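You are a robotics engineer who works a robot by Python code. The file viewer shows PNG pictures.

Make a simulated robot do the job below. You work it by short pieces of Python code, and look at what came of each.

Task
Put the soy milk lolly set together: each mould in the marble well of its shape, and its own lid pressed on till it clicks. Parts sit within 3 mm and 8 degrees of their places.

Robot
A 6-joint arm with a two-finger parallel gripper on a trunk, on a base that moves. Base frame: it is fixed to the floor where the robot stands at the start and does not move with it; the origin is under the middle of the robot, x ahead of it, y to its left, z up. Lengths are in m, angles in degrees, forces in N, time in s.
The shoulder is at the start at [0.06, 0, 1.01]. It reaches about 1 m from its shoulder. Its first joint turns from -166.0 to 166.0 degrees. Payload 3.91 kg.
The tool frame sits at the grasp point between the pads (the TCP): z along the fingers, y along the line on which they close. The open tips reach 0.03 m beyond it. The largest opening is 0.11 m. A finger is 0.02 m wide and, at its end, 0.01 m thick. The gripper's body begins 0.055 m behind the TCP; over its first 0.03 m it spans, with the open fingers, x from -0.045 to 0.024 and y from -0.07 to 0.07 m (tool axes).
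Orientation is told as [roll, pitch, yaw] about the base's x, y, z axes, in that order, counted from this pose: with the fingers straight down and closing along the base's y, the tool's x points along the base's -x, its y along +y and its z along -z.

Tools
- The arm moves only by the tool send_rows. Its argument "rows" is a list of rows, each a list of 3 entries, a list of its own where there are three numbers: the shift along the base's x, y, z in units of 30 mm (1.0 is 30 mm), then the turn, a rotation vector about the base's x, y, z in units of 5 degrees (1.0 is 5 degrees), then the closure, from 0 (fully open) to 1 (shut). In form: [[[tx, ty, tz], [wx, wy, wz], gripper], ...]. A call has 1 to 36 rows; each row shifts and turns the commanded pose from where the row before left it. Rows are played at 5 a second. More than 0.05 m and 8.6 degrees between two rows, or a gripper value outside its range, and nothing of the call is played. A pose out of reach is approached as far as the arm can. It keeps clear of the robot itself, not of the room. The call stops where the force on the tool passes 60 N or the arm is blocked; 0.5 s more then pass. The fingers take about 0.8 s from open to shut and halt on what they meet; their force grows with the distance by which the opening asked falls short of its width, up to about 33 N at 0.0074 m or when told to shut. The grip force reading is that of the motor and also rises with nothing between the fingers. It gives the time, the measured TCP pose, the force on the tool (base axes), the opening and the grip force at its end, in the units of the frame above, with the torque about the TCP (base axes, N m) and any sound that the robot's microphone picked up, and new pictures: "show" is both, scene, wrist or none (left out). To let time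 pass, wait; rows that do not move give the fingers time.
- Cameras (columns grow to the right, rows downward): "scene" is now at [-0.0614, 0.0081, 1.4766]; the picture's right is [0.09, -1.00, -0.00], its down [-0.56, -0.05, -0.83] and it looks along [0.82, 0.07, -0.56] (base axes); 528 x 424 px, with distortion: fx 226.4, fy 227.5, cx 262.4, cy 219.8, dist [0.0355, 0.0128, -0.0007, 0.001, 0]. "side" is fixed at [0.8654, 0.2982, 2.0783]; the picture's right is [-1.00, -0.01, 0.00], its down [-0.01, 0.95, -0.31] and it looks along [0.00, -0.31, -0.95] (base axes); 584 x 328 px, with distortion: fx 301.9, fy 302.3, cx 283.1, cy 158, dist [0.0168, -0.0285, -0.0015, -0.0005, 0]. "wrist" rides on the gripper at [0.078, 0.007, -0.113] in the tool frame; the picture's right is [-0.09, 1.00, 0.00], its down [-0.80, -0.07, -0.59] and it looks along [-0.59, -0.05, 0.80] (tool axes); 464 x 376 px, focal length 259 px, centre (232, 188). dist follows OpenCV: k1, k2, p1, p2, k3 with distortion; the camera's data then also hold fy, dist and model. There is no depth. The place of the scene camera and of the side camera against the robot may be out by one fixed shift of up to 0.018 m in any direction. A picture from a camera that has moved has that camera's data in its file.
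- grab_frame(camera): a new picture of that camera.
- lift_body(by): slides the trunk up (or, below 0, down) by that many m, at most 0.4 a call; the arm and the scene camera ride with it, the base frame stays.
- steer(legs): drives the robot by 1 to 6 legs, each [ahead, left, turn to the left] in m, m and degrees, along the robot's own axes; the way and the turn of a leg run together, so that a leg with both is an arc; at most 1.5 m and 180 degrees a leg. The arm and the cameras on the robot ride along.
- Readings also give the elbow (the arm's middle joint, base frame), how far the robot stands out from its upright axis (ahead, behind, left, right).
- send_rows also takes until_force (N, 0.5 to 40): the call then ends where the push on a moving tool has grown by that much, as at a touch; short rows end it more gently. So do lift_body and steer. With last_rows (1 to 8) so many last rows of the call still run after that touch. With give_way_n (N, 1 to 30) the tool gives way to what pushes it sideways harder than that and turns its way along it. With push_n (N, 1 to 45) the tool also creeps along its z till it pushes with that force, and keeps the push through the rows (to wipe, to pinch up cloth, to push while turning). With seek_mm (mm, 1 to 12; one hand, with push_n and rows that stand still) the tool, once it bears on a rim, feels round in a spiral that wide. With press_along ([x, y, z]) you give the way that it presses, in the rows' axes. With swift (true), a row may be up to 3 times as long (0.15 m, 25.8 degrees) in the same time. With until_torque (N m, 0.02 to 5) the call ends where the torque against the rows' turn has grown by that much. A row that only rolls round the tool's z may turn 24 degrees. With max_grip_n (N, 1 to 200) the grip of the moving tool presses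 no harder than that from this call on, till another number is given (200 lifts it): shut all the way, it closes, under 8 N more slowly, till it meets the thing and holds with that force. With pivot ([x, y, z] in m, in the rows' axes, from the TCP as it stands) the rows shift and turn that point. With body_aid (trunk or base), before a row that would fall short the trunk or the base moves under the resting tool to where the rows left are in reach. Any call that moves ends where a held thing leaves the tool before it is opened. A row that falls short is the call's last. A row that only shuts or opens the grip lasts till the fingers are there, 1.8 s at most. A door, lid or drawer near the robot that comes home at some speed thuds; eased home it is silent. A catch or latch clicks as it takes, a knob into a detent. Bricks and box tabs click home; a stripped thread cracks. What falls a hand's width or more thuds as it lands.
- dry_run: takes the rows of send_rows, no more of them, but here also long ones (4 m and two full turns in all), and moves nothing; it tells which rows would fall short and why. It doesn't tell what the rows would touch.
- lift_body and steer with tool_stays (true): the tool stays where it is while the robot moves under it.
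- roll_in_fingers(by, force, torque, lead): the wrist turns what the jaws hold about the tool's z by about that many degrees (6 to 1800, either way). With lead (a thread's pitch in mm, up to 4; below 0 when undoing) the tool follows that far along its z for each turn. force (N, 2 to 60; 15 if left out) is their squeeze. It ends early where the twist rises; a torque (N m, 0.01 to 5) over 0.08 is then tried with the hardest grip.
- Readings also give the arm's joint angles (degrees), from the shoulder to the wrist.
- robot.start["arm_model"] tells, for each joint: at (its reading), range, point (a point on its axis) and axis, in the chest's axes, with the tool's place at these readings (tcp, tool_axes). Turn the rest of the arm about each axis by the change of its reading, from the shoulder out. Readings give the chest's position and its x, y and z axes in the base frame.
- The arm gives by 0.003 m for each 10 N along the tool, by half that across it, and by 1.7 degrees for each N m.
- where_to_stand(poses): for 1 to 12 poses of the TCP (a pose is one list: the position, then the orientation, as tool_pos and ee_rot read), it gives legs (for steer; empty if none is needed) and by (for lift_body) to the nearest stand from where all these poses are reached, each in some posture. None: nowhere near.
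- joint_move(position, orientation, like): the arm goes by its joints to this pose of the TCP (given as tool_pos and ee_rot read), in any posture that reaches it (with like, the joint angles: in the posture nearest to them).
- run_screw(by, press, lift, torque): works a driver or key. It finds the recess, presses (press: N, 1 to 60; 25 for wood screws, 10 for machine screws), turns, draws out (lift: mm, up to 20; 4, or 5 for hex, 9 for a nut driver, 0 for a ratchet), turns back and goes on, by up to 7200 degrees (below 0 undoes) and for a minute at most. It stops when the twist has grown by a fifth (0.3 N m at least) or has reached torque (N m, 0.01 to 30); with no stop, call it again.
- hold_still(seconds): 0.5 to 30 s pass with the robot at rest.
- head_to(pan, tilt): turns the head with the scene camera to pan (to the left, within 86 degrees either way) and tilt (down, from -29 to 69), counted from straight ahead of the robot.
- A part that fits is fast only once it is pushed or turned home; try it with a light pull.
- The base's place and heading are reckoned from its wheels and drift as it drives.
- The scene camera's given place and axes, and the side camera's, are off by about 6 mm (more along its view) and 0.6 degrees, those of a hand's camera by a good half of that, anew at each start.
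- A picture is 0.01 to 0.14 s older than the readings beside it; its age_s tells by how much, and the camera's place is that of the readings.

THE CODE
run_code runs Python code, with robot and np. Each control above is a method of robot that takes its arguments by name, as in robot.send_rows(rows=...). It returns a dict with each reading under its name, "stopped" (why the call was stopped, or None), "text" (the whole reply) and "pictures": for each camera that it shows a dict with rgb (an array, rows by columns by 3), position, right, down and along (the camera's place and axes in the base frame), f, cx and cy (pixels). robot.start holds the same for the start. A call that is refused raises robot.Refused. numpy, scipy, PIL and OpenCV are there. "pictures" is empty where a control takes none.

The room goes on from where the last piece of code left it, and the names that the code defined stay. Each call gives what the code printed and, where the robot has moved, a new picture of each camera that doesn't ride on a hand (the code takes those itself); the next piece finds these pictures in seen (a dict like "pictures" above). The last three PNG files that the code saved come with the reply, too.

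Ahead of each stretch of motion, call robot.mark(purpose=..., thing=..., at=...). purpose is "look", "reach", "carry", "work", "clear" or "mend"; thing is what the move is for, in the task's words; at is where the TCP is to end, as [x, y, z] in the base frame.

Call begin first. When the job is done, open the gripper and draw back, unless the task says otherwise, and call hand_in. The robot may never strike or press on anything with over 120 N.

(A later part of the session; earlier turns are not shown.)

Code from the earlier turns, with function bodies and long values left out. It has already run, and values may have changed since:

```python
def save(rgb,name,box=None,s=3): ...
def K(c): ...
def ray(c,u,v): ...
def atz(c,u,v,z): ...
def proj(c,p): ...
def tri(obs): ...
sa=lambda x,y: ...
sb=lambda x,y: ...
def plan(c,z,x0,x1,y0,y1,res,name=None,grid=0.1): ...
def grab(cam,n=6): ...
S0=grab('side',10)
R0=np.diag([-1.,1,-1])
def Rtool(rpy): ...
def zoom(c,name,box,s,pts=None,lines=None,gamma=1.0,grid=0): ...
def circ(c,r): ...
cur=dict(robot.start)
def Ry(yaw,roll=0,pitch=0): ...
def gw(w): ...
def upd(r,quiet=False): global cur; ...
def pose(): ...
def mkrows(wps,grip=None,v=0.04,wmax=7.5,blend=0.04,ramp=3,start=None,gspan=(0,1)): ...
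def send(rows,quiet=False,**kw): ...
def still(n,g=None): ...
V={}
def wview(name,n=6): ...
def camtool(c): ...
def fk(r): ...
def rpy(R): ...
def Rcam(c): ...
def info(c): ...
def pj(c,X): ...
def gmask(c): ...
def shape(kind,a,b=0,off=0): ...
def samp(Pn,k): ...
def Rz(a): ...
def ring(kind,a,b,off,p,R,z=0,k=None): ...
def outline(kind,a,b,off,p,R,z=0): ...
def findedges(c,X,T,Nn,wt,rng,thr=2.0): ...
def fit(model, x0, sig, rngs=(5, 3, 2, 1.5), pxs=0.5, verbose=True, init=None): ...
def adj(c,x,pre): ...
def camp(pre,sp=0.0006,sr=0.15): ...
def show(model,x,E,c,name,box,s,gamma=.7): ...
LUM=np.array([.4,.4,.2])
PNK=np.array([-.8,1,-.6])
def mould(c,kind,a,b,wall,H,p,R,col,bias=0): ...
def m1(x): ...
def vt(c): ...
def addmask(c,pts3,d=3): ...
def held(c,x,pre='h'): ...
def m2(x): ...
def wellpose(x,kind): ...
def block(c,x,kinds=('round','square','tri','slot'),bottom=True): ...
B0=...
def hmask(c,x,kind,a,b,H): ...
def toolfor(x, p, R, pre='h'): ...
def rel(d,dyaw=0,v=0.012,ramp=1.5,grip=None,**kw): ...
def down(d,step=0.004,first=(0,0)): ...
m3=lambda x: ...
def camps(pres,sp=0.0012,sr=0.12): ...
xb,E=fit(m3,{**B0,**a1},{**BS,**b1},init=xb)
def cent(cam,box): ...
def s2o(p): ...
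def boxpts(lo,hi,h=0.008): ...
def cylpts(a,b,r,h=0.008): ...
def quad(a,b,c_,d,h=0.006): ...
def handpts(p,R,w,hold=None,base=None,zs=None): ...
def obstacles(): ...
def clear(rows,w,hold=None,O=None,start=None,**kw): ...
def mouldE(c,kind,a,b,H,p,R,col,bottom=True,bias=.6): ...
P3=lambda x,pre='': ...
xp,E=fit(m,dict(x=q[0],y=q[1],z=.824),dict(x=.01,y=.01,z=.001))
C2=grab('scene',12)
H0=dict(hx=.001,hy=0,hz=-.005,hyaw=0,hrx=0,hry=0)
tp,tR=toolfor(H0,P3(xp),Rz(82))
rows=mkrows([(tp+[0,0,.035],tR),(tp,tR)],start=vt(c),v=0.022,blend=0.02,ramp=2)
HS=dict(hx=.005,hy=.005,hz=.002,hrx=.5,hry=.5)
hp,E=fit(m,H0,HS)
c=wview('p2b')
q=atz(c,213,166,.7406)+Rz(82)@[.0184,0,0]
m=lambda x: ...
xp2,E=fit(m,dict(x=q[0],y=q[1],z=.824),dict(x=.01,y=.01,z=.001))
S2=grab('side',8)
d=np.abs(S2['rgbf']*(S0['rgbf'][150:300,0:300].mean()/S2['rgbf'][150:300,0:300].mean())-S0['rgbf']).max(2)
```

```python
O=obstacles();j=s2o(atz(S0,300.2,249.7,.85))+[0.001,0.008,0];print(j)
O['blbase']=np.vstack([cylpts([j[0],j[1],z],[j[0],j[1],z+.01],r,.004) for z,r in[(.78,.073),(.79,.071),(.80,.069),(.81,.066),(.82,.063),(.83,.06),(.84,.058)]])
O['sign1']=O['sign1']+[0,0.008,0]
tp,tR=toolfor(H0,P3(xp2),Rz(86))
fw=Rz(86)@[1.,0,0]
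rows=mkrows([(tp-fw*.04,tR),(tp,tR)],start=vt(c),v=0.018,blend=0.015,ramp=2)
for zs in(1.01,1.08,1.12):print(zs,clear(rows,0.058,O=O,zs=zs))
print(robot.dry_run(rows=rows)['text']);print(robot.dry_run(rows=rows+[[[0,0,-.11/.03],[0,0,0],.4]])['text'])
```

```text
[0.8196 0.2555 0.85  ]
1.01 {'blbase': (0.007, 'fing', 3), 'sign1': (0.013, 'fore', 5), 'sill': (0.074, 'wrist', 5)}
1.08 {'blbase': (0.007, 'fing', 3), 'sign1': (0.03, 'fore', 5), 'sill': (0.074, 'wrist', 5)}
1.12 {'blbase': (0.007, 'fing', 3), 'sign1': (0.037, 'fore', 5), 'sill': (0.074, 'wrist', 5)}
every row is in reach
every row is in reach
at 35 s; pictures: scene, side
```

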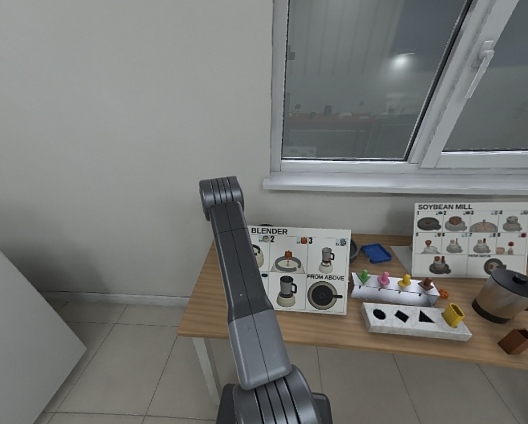

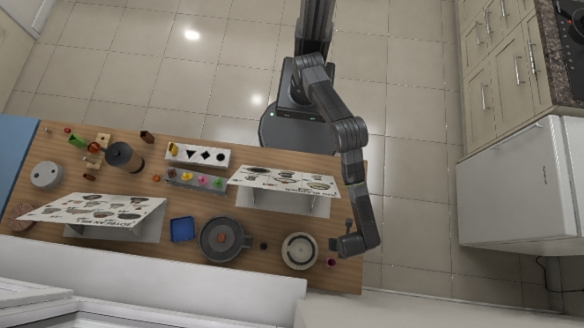

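```python
robot.mark(purpose='reach',thing='pink round mould',at=[0.698,0.304,0.829])
upd(robot.lift_body(by=0.105,tool_stays=True))
c=wview('p3')
xp2,E=fit(m,xp2,dict(x=.01,y=.01,z=.001),rngs=(7,4,2,1.5))
for yaw in(64,70):
    tp,tR=toolfor(H0,P3(xp2),Rz(yaw));fw=Rz(yaw)@[1.,0,0]
    rows=mkrows([(tp-fw*.03,tR),(tp,tR)],start=vt(c),v=0.018,blend=0.015,ramp=2,grip=gw(.056),gspan=(0,.3))
    print(yaw,len(rows),clear(rows,0.056,O=O),robot.dry_run(rows=rows)['text'])
```

```text
time: 37.6
tool_pos: [0.6644, 0.2434, 0.8307]
ee_rot: [-0.3, 0.0, 81.9]
ft_force: [-0.3, 1.0, -0.3]
wrist_torque: [-0.02, -0.02, 0.01]
gripper_width: 0.0624
gripper_force: 0.0
joint angles: [-23.5, 78.6, 0.0, 38.8, -0.1, 62.6, 22.3]
trunk travel left (down, up): [-0.53, 0.01]
robot x, y, heading: [0.7693, -0.5221, 80.5]
n 21 med|r| 0.07 rms 0.13 x=0.6985(0.0003) y=0.3048(0.0006) z=0.8243(0.0010)
64 6 {'blbase': (0.013, 'fing', 5), 'sign1': (0.036, 'fore', 5), 'sill': (0.075, 'wrist', 5)} every row is in reach
70 6 {'blbase': (0.014, 'fing', 5), 'sign1': (0.036, 'fore', 5), 'sill': (0.075, 'wrist', 5)} every row is in reach
at 38 s; pictures: scene, side
```

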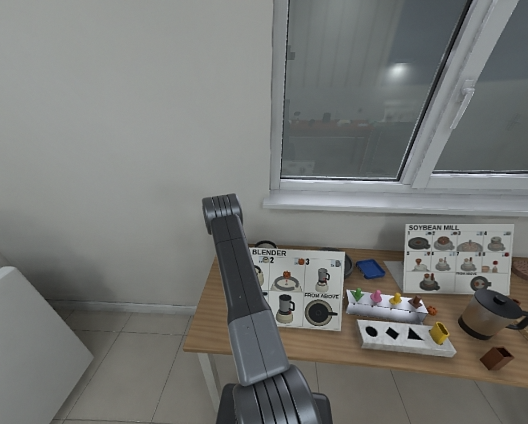

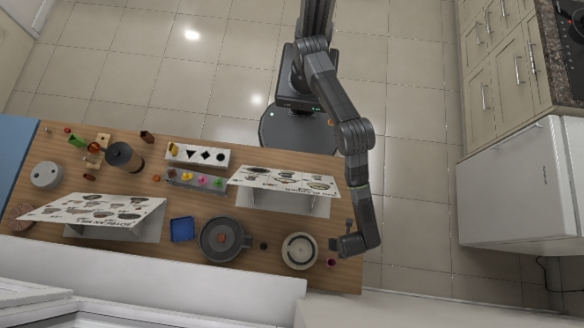

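```python
send(rows)
c=wview('p4')
mh=lambda x:mouldE(c,'round',.0184,0,.0832,*held(c,x),PNK-LUM*.3)
hp,E=fit(mh,H0,HS,rngs=(7,4,2,1.5));show(mh,hp,E,c,'a.png',(100,70,340,230),5)
```

```text
time: 39.3
tool_pos: [0.6982, 0.3022, 0.8279]
ee_rot: [0.1, 0.0, 70.2]
ft_force: [0.4, 0.5, 0.4]
wrist_torque: [0.0, 0.02, 0.0]
gripper_width: 0.0566
gripper_force: 0.1
joint angles: [-19.8, 87.9, 0.0, 17.2, 0.1, 74.8, 30.2]
joints allow a turn about the tool's z of: [140.0, -200.0]
trunk travel left (down, up): [-0.53, 0.01]
robot x, y, heading: [0.7693, -0.5221, 80.5]
n 54 med|r| 0.08 rms 0.16 hx=0.0001(0.0003) hy=0.0001(0.0001) hz=-0.0045(0.0003) hrx=-0.1243(0.1179) hry=-0.0622(0.1551)
at 39 s; pictures: scene, side, a.png
```

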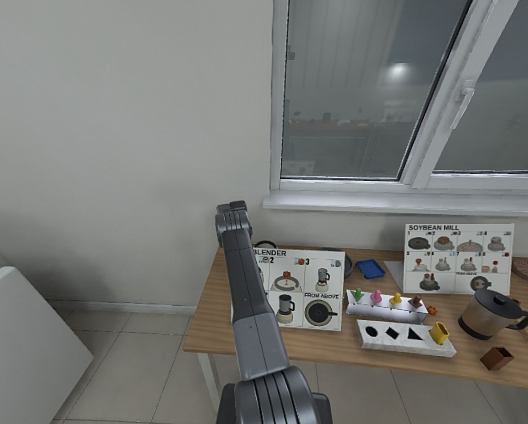

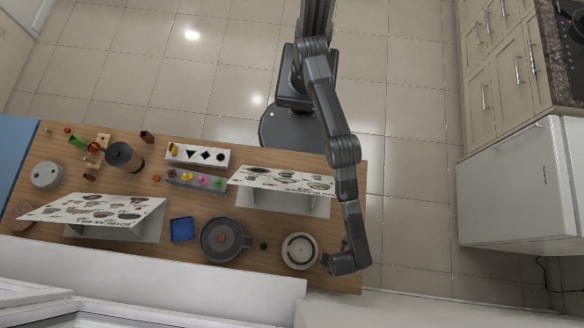

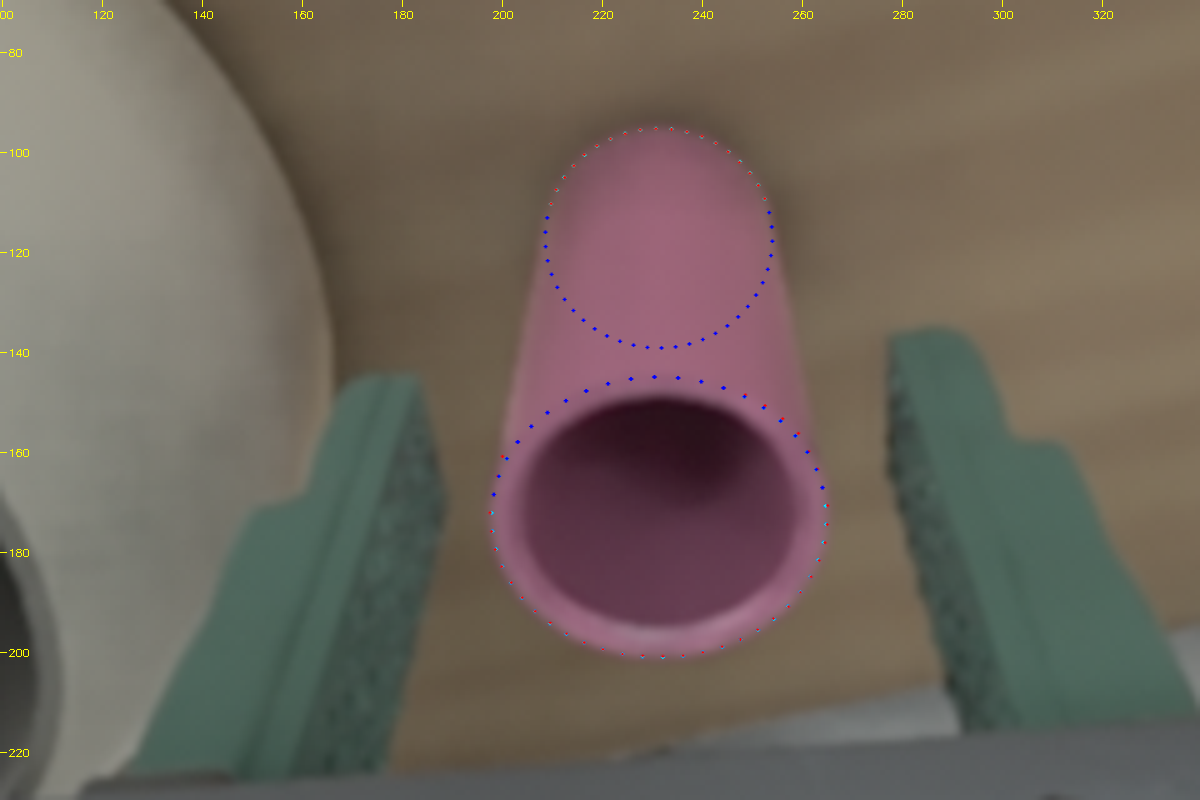

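```python
send(still(1,1.0),max_grip_n=25)
c=wview('p5');hp,E=fit(mh,hp,{**HS,'hz':.0005})
pw=wellpose(xb,'round')[0]
tp,tR=toolfor(hp,pw+[0,0,.0832+.018],Rz(74))
p,R=pose()
rows=mkrows([(p+[-0.002,-0.012,.13],70),([0.77,0.18,1.145],71),([1.03,-0.05,1.135],73),(tp+[0,0,.09],tR),(tp,tR)],blend=[0.05,0.08,0.08,0.06])
print(len(rows),clear(rows,0.037,hold=(.019,.089),O=O),robot.dry_run(rows=rows)['text'])
```

```text
time: 40.5
tool_pos: [0.7007, 0.3034, 0.8287]
ee_rot: [0.2, 0.2, 70.3]
ft_force: [0.0, -0.8, 1.2]
mean force: [-0.07, -0.04, -0.01]
wrist_torque: [-0.02, 0.0, -0.01]
gripper_width: 0.0363
gripper_force: 22.4
joint angles: [-19.7, 88.1, 0.0, 16.6, 0.3, 75.3, 30.1]
joints allow a turn about the tool's z of: [140.0, -200.0]
trunk travel left (down, up): [-0.53, 0.01]
robot x, y, heading: [0.7693, -0.5221, 80.5]
n 36 med|r| 0.08 rms 0.19 hx=-0.0013(0.0004) hy=-0.0000(0.0002) hz=-0.0048(0.0004) hrx=-0.4250(0.1673) hry=-0.5538(0.2133)
28 {'blbase': (0.022, 'fing', 0), 'sill': (0.041, 'body', 3), 'sign1': (0.038, 'fore', 0)} every row is in reach
at 41 s; pictures: scene, side
```

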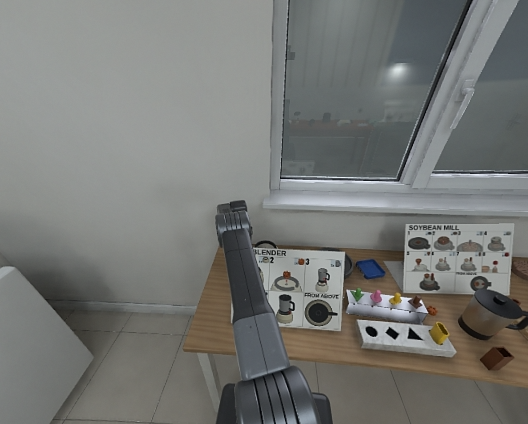

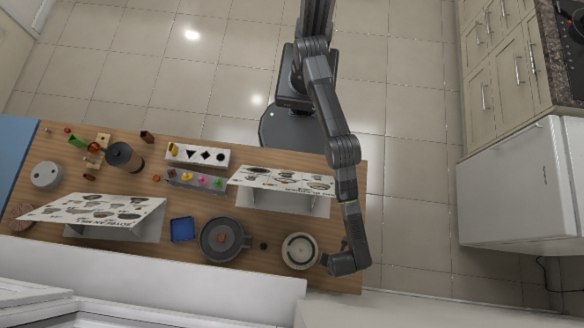

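```python
robot.mark(purpose='carry',thing='pink round mould',at=[tp[0],tp[1],0.841])
send(rows)
c=wview('p6');hp,E=fit(mh,hp,{**HS,'hz':.0005})
show(mh,hp,E,c,'b.png',(170,70,300,220),5)
XB={k:xb[k] for k in B0}
def locblock(c,kinds,masks=(),x0=None,sz=.001):
    cm=c
    for M in masks:cm=addmask(cm,M)
    mm=lambda x:block(cm,x,kinds)
    x,E=fit(mm,x0 or XB,dict(bx=.01,by=.01,bz=sz,byaw=1),rngs=(6,4,2,1.5))
    show(mm,x,E,cm,'a.png',(0,0,464,240),3.3,gamma=.9);return x
def prism(kind,a,b,p,R,H,top=0): return np.r_[outline(kind,a,b,0,p,R,top),outline(kind,a,b,0,p,R,-H)]
def placed(x,kind,top=0.055): p,R=wellpose(x,kind);return prism(kind,x['w'+kind]+.001,x['wsb'],p,R,0,top)
x2=locblock(c,('square','tri'),[prism('round',.0184,0,*held(c,hp),.0832),placed(XB,'slot')])
p,R=held(c,hp);print(wellpose(x2,'round')[0],p+R@[0,0,-.0832],rpy(R@R0))
```

```text
time: 47.2
tool_pos: [1.1681, -0.1563, 0.8873]
ee_rot: [0.6, 0.6, 73.8]
ft_force: [0.8, 0.0, 0.2]
wrist_torque: [0.01, -0.03, 0.03]
gripper_width: 0.0363
gripper_force: 22.7
joint angles: [35.4, 53.2, 0.0, 89.1, 0.3, 38.3, -28.9]
joints allow a turn about the tool's z of: [200.0, -140.0]
trunk travel left (down, up): [-0.53, 0.01]
robot x, y, heading: [0.7693, -0.5221, 80.5]
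n 23 med|r| 0.12 rms 0.21 hx=-0.0017(0.0005) hy=-0.0007(0.0004) hz=-0.0049(0.0005) hrx=0.0923(0.2609) hry=-0.5160(0.2977)
n 161 med|r| 0.10 rms 0.14 bx=1.2703(0.0001) by=-0.1694(0.0001) bz=0.7821(0.0002) byaw=-8.0255(0.0575)
[ 1.1674 -0.155   0.7821] [ 1.1672 -0.1566  0.8   ] [ 0.631  -0.0474 73.8912]
at 47 s; pictures: scene, side, b.png, a.png
```

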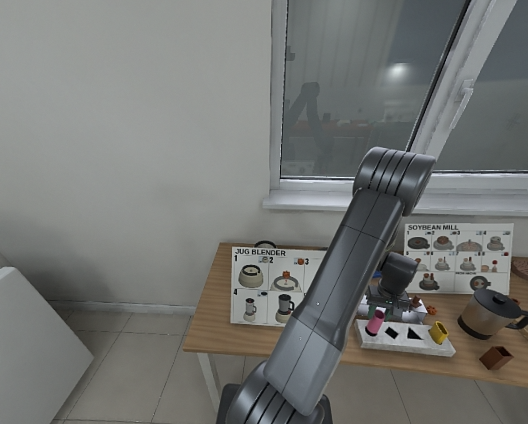

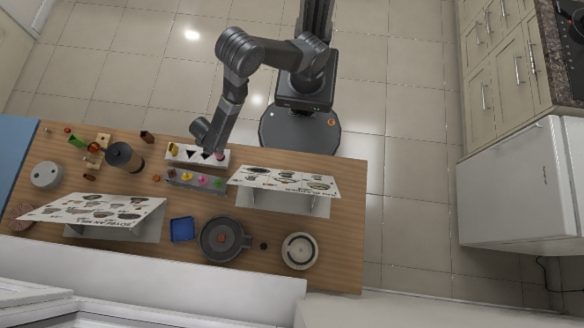

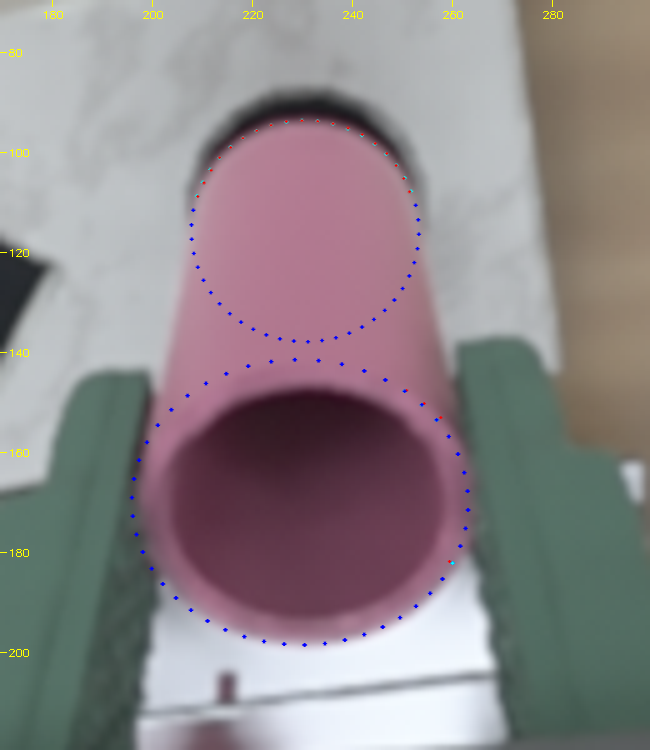

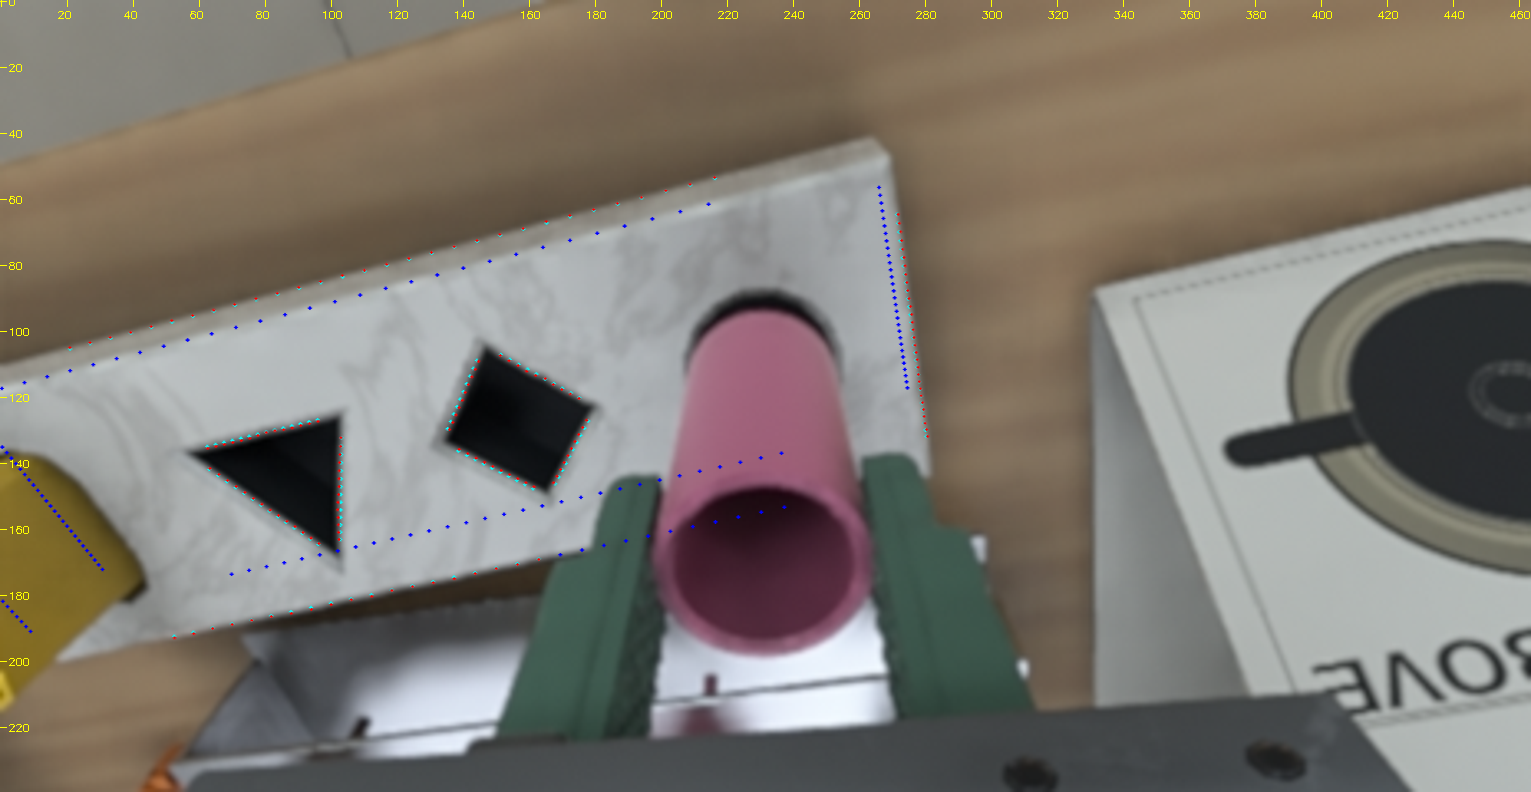

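```python
mh2=lambda x:mouldE(c,'round',.0184,0,.0832,*held(c,x),None)
hp,E=fit(mh2,{**H0,'hx':-.0013,'hz':-.0047,'hrx':-.3,'hry':-.4},{**HS,'hz':.0005},rngs=(2,1.5))
p,R=held(c,hp);d=wellpose(x2,'round')[0]-(p+R@[0,0,-.0832]);print(d,rpy(R@R0))
assert np.hypot(*d[:2])<.003
send(down(-d[2]+0.038,0.005,d[:2]),until_force=5)
c=wview('p7');p,R=held(c,hp);print(p+R@[0,0,-.0832],rpy(R@R0))
x2=locblock(c,('square','tri'),[prism('round',.0184,0,*held(c,hp),.06),placed(XB,'slot')]);print('top above block',p[2]-x2['bz'])
```

```text
n 39 med|r| 0.09 rms 0.16 hx=-0.0013(0.0004) hy=-0.0002(0.0001) hz=-0.0051(0.0004) hrx=-0.2416(0.1534) hry=-0.2919(0.2007)
[ 0.0003  0.0016 -0.0176] [ 0.2971  0.1767 73.8953]
time: 50.1
tool_pos: [1.1666, -0.1549, 0.8405]
ee_rot: [0.6, 0.5, 73.8]
ft_force: [-0.1, 0.5, 0.0]
wrist_torque: [0.01, -0.03, 0.0]
gripper_width: 0.0363
gripper_force: 22.5
joint angles: [35.2, 58.9, 0.0, 88.3, 0.4, 33.4, -28.8]
joints allow a turn about the tool's z of: [200.0, -140.0]
trunk travel left (down, up): [-0.527, 0.013]
robot x, y, heading: [0.7693, -0.5221, 80.5]
stopped in row 12: the force on the tool changed by as much as was asked; the commanded pose now lies on the row's line, as far along as the tool got
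[ 1.1657 -0.1549  0.7527] [ 0.2862  0.2328 73.9714]
n 158 med|r| 0.10 rms 0.16 bx=1.2688(0.0001) by=-0.1691(0.0001) bz=0.7810(0.0001) byaw=-7.9969(0.0551)
top above block 0.054898182134667683
at 50 s; pictures: scene, side, a.png
```

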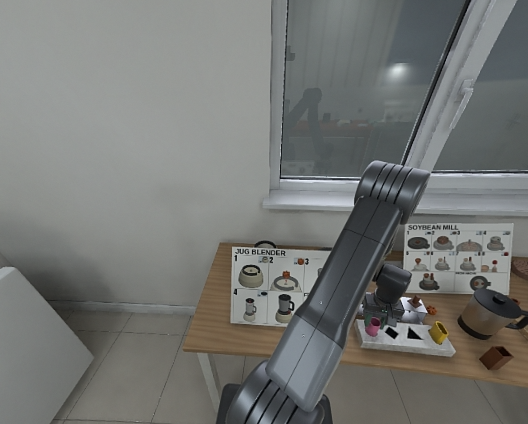

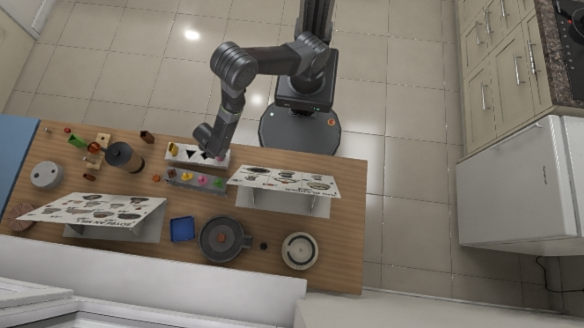

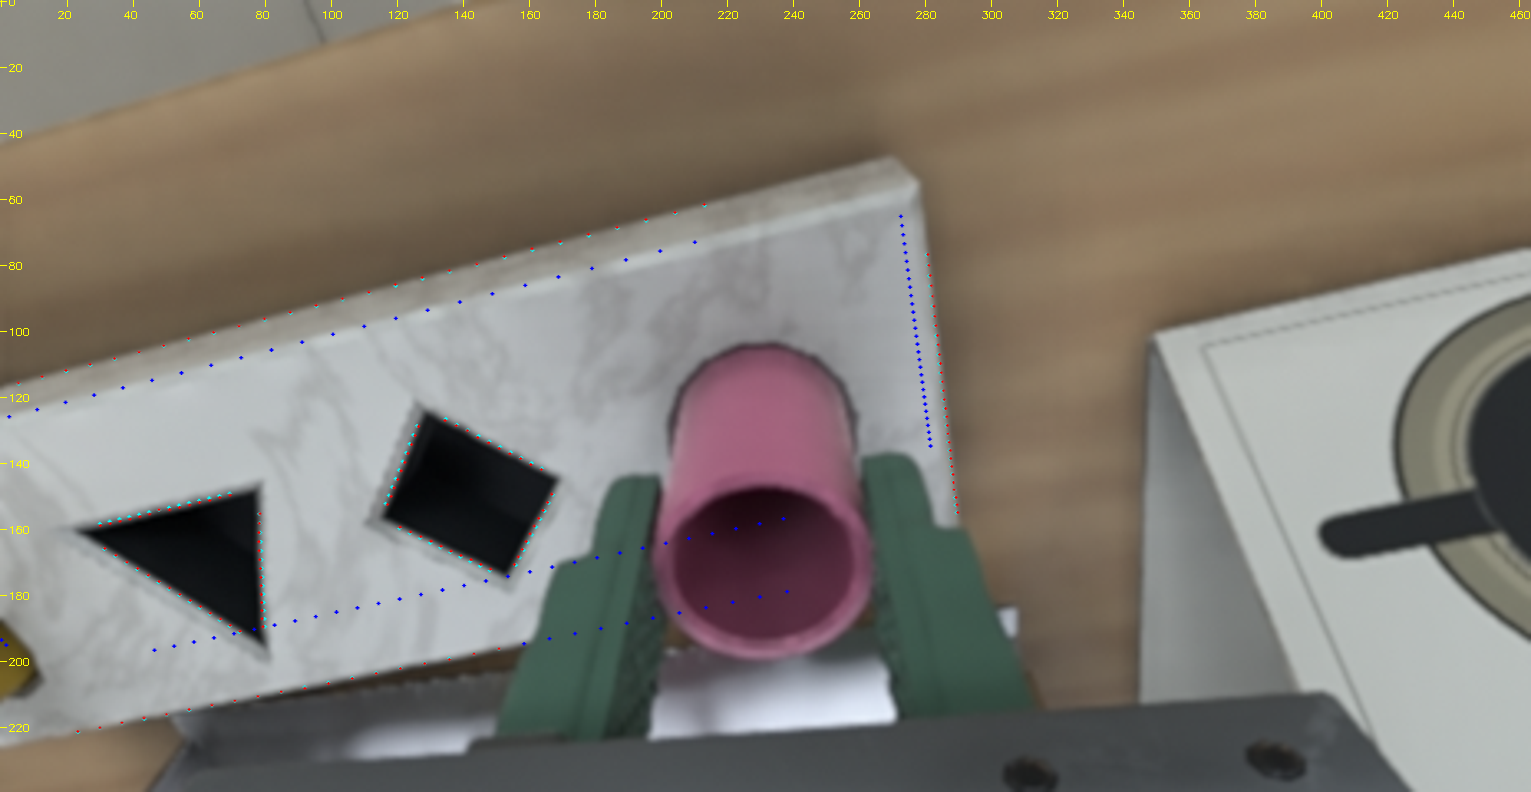

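```python
p,R=pose()
robot.mark(purpose='clear',thing='pink round mould',at=[1.18,-0.16,0.95])
send(still(1,gw(0.062)),quiet=True);print(cur['gripper_width']);assert cur['gripper_width']>0.05
c=wview('p8')
send(mkrows([(p+[0,0,.05],74),([1.18,-0.16,0.95],75)],v=0.035,ramp=2,blend=0.02),quiet=True)
c=wview('p9');zoom(c,'b.png',(0,0,464,240),3.3,gamma=.8,grid=20)
robot.mark(purpose='reach',thing='green triangular mould',at=[1.82,-0.24,0.829])
r=upd(robot.steer(legs=[[-0.044,-0.514,0]]))
c=wview('g1');zoom(c,'a.png',(0,0,464,240),3.3,gamma=.8,grid=20);
```

```text
0.0621
time: 55.3
tool_pos: [1.6861, -0.2895, 0.9513]
ee_rot: [-0.2, -0.1, 74.6]
ft_force: [0.3, 0.4, 0.4]
wrist_torque: [-0.01, 0.01, 0.04]
gripper_width: 0.0621
gripper_force: 0.1
joint angles: [36.5, 46.5, 0.0, 88.1, -0.2, 45.2, -30.4]
trunk travel left (down, up): [-0.527, 0.013]
robot x, y, heading: [1.2713, -0.6459, 80.6]
at 55 s; pictures: scene, side, b.png, a.png
```

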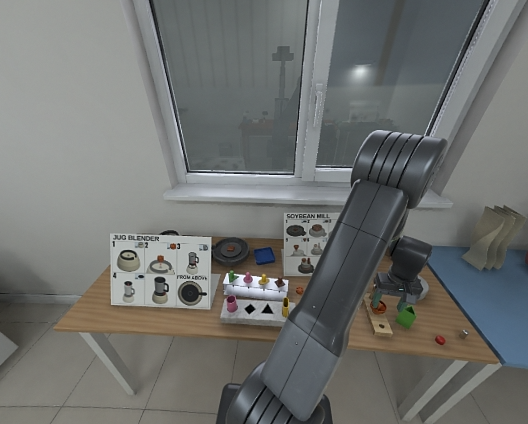

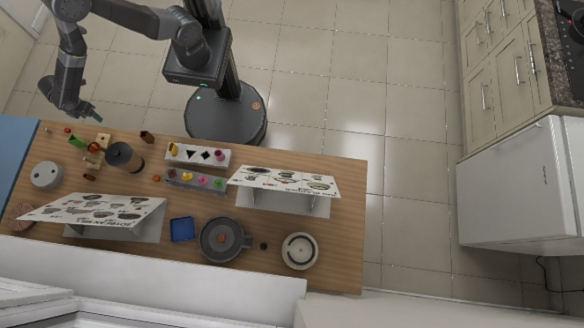

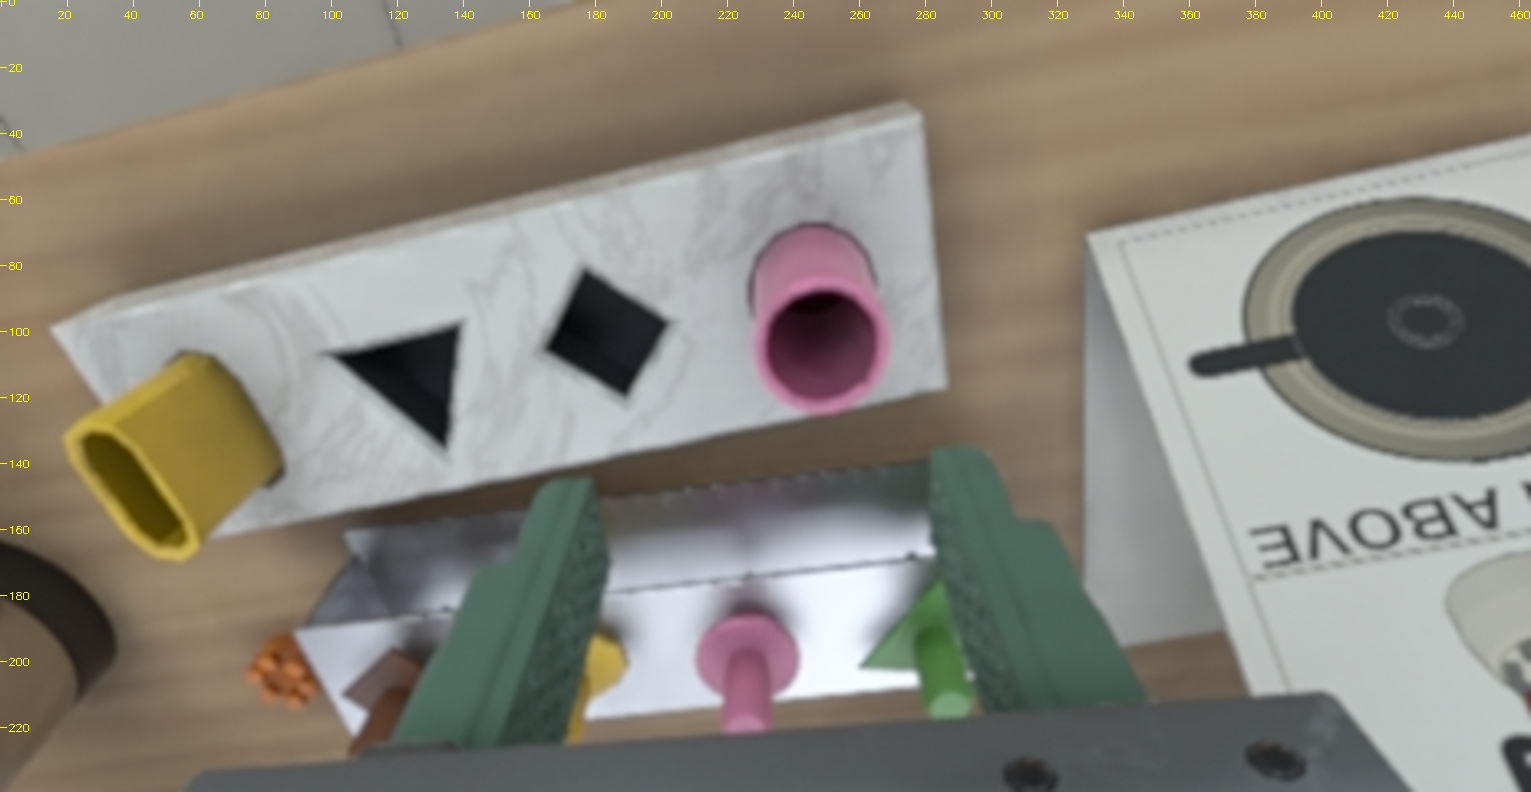

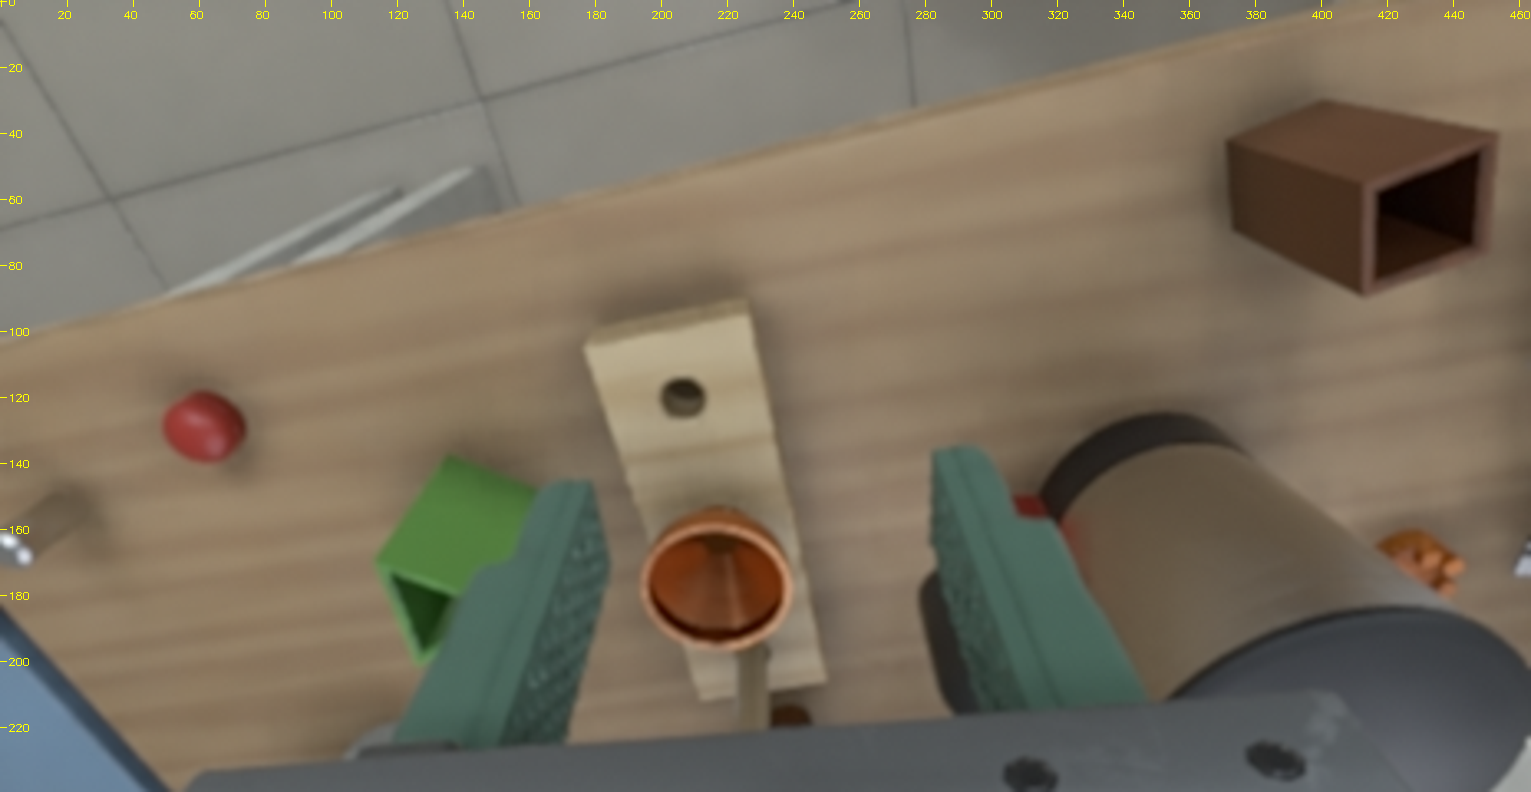

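```python
v1=atz(c,113.5,170,.824);v2=atz(c,127,201.5,.824);v1b=atz(c,135.5,137,.741);print(v1,v2,v1b,np.linalg.norm(v2-v1))
e=(v2-v1)/np.linalg.norm(v2-v1);nrm=np.array([-e[1],e[0],0]);cg=(v1+v2)/2+nrm*.0134;yg=np.degrees(np.arctan2(nrm[1],nrm[0]));print(cg,yg)
GRN=np.array([1,-1,.5])
m=lambda x:mouldE(c,'tri',x['a'],0,.0832,P3(x),Rz(x['yaw']),GRN)
xg,E=fit(m,dict(x=cg[0],y=cg[1],z=.824,yaw=yg,a=.0135),dict(x=.01,y=.01,z=.001,yaw=5,a=.0003),rngs=(3,2,1.5));show(m,xg,E,c,'a.png',(100,120,200,215),6)
q=atz(c,431,64,.824)
m=lambda x:mouldE(c,'square',x['a'],0,.0832,P3(x),Rz(x['yaw']),np.array([-.3,1,.3]))
xbr,E=fit(m,dict(x=q[0],y=q[1],z=.824,yaw=1,a=.0155),dict(x=.01,y=.01,z=.001,yaw=5,a=.0003),rngs=(4,2,1.5));show(m,xbr,E,c,'b.png',(360,20,464,100),6)
S3=grab('side',6)
print('brown side',s2o(atz(S3,*sa(574,135),.824)),'green side',s2o(atz(S3,*sa(292,152),.824)))
for z in(.79,.81,.83):print(z,atz(c,217,177,z),s2o(atz(S3,*sa(376,191),z)),np.linalg.norm(atz(c,194,177,z)-atz(c,240,177,z))/2)
print('brown from y6',atz(V['y6'],61,144,.824))
```

```text
[ 1.8354 -0.2632  0.824 ] [ 1.8474 -0.2195  0.824 ] [ 1.8361 -0.2638  0.741 ] 0.04537738223113357
[ 1.8284 -0.2378  0.824 ] 164.65549356227694
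n 33 med|r| 0.13 rms 0.20 x=1.8302(0.0007) y=-0.2379(0.0007) z=0.8231(0.0009) yaw=163.5106(0.8173) a=0.0135(0.0003)
n 60 med|r| 0.10 rms 0.14 x=1.5142(0.0005) y=-0.2572(0.0003) z=0.8241(0.0008) yaw=1.7513(0.5126) a=0.0152(0.0001)
brown side [ 1.5088 -0.2543  0.824 ] green side [ 1.8201 -0.2349  0.824 ]
0.79 [ 1.7418 -0.1942  0.79  ] [ 1.7401 -0.2009  0.79  ] 0.029578312993904
0.81 [ 1.7356 -0.2064  0.81  ] [ 1.7268 -0.1936  0.81  ] 0.027429507109857285
0.83 [ 1.7295 -0.2186  0.83  ] [ 1.7135 -0.1863  0.83  ] 0.02528070122581037
brown from y6 [ 1.509  -0.2511  0.824 ]
at 55 s; pictures: a.png, b.png
```

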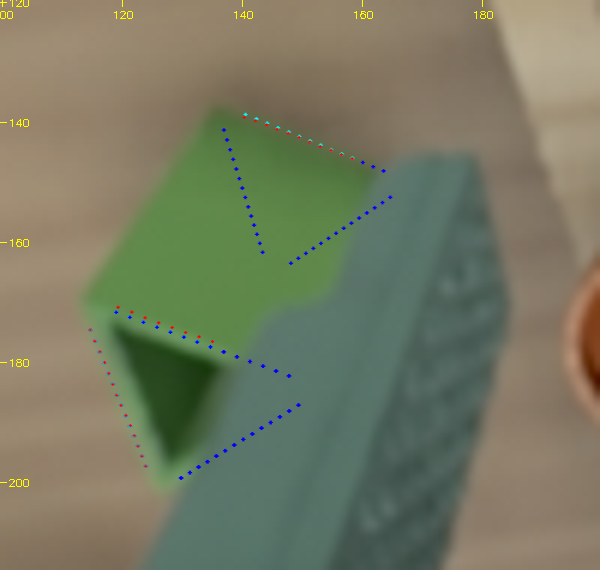

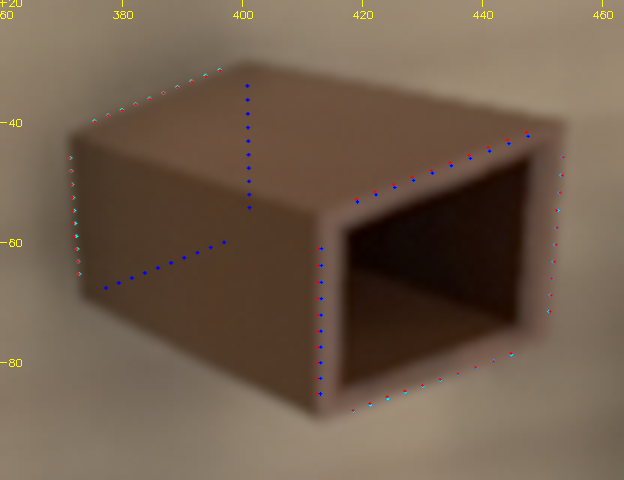

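```python
HG=dict(hx=.0005,hy=-.0067,hz=-.005,hyaw=90,hrx=0,hry=0)
tp,tR=toolfor(HG,P3(xg),Rz(164))
robot.mark(purpose='reach',thing='green triangular mould',at=tp.tolist())
send(mkrows([(tp+[-.02,-.005,.075],tR),(tp+[0,0,.044],tR)],start=vt(c),grip=gw(.058),v=0.035,blend=0.04,ramp=2.5))
c=wview('g2')
m=lambda x:sum([mouldE(cc,'tri',x['a'],0,.0832,P3(x),Rz(x['yaw']),GRN) for cc in(adj(V['g1'],x,'c'),c)],[])
a1,b1=camps('c')
xg,E=fit(m,{**xg,**a1},dict(x=.01,y=.01,z=.001,yaw=5,a=.0003,**b1),rngs=(5,3,2,1.5));show(m,xg,E,c,'a.png',(100,40,400,230),4.5)
```

```text
time: 57.1
tool_pos: [1.824, -0.2384, 0.8719]
ee_rot: [0.1, 0.2, 74.0]
ft_force: [-0.1, 0.6, 0.1]
wrist_torque: [-0.03, -0.01, 0.0]
gripper_width: 0.059
gripper_force: 0.2
joint angles: [41.8, 67.1, 0.0, 57.8, -0.1, 55.0, -35.3]
joints allow a turn about the tool's z of: [200.0, -130.0]
trunk travel left (down, up): [-0.527, 0.013]
robot x, y, heading: [1.2714, -0.6459, 80.6]
n 81 med|r| 0.10 rms 0.14 x=1.8284(0.0001) y=-0.2393(0.0003) z=0.8226(0.0007) yaw=163.8107(0.3082) a=0.0134(0.0001) cdx=-0.0012(0.0008) cdy=-0.0007(0.0007) cdz=0.0000(0.0006) crx=-0.0913(0.1055) cry=0.1132(0.1025) crz=0.0078(0.1127)
at 57 s; pictures: scene, side, a.png
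```

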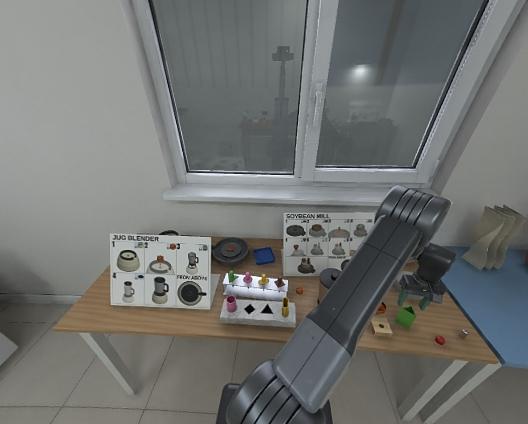

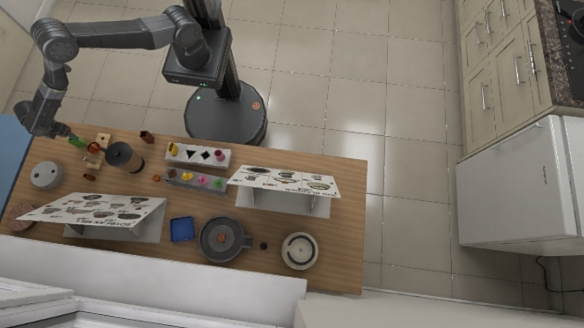

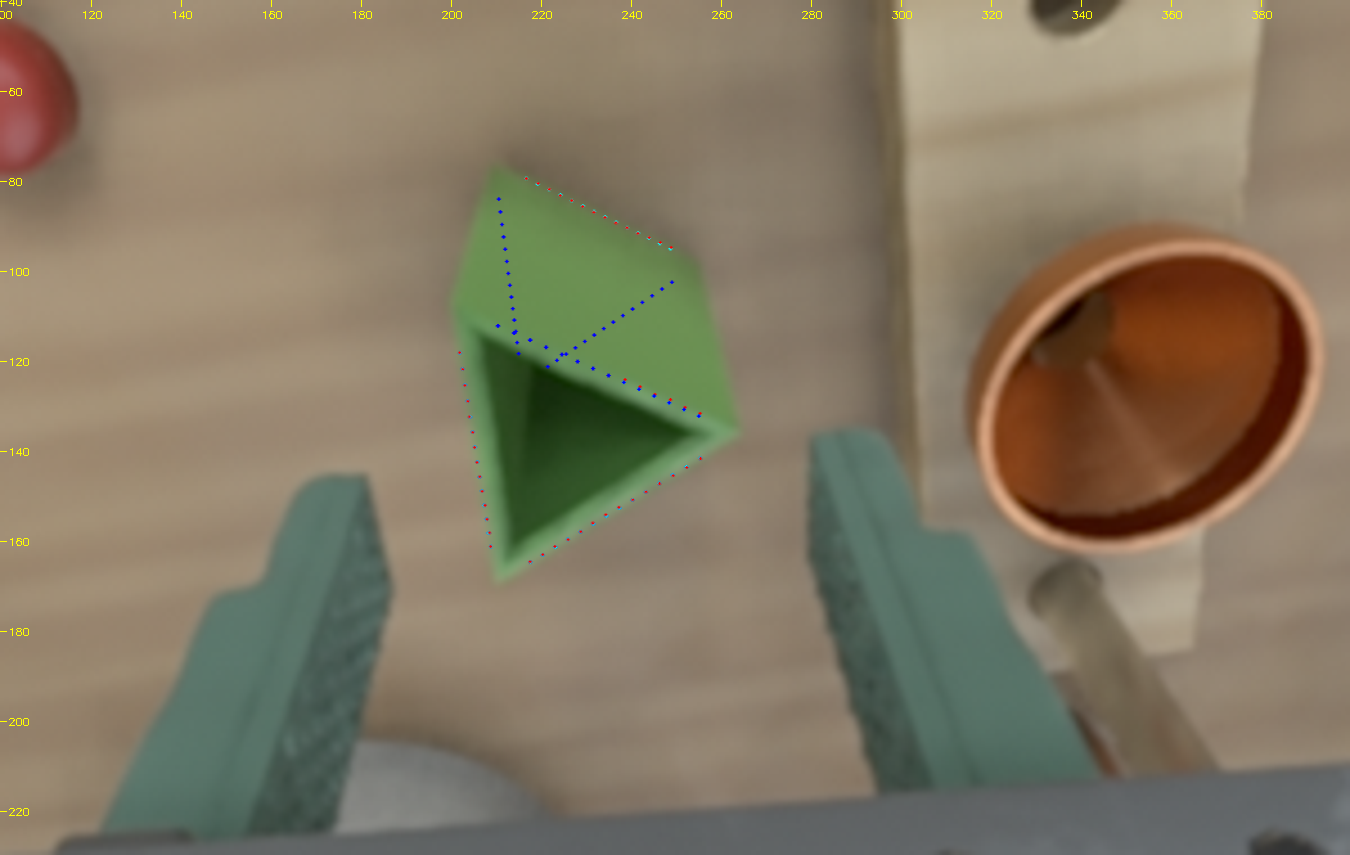

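```python
sh=atz(c,336,172,.765);print('shaft',sh)
O2={k:v+[.005,-.006,0] for k,v in O.items() if k in('sign1','sign2','jug')}
O2['shaft']=cylpts([sh[0],sh[1],.76],[sh[0],sh[1],.90],.008,.004);O2['funnel']=cylpts([1.738,-.201,.78],[1.738,-.201,.805],.029,.004)
O2['handle']=boxpts([1.60,-.165,.77],[1.665,-.125,.90])
tp,tR=toolfor(HG,P3(xg),Rz(xg['yaw']))
rows=mkrows([(tp,tR)],start=vt(c),v=0.02,ramp=2);cl=clear(rows,.059,O=O2);print(cl);assert min(v[0] for v in cl.values())>.012
send(rows,quiet=True)
c=wview('g3')
mh=lambda x:mouldE(c,'tri',.0134,0,.0832,*held(c,x),GRN)
hg,E=fit(mh,HG,{**HS,'hyaw':2},rngs=(5,3,2,1.5));show(mh,hg,E,c,'a.png',(100,60,400,230),4)
assert sum(e[2].sum() for e in E)>30 and abs(hg['hx'])<.003 and abs(hg['hy']+.0067)<.002
send(still(1,1.0),max_grip_n=25)
c=wview('g4');hg,E=fit(mh,hg,{**HS,'hyaw':2,'hz':.0005},rngs=(3,2,1.5));show(mh,hg,E,c,'b.png',(100,60,400,230),4)
```

```text
shaft [ 1.7483 -0.1399  0.765 ]
{'shaft': (0.033, 'body', 3), 'funnel': (0.017, 'fing', 3), 'handle': (0.101, 'body', 3)}
n 47 med|r| 0.08 rms 0.14 hx=0.0008(0.0004) hy=-0.0060(0.0001) hz=-0.0051(0.0005) hyaw=90.2453(0.3119) hrx=-0.0923(0.4274) hry=-0.0372(0.2923)
time: 59.6
tool_pos: [1.8226, -0.239, 0.8264]
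ee_rot: [0.4, 0.1, 73.7]
ft_force: [0.5, 0.7, 0.1]
mean force: [0.14, -0.07, 0.25]
wrist_torque: [0.0, -0.01, -0.01]
gripper_width: 0.04
gripper_force: 22.7
joint angles: [41.8, 71.3, 0.0, 57.2, 0.3, 51.5, -35.1]
joints allow a turn about the tool's z of: [200.0, -130.0]
trunk travel left (down, up): [-0.527, 0.013]
robot x, y, heading: [1.2714, -0.6459, 80.6]
n 34 med|r| 0.06 rms 0.14 hx=0.0014(0.0003) hy=-0.0068(0.0002) hz=-0.0050(0.0004) hyaw=90.3837(0.4440) hrx=0.0453(0.4320) hry=0.2137(0.2928)
at 60 s; pictures: scene, side, a.png, b.png
```

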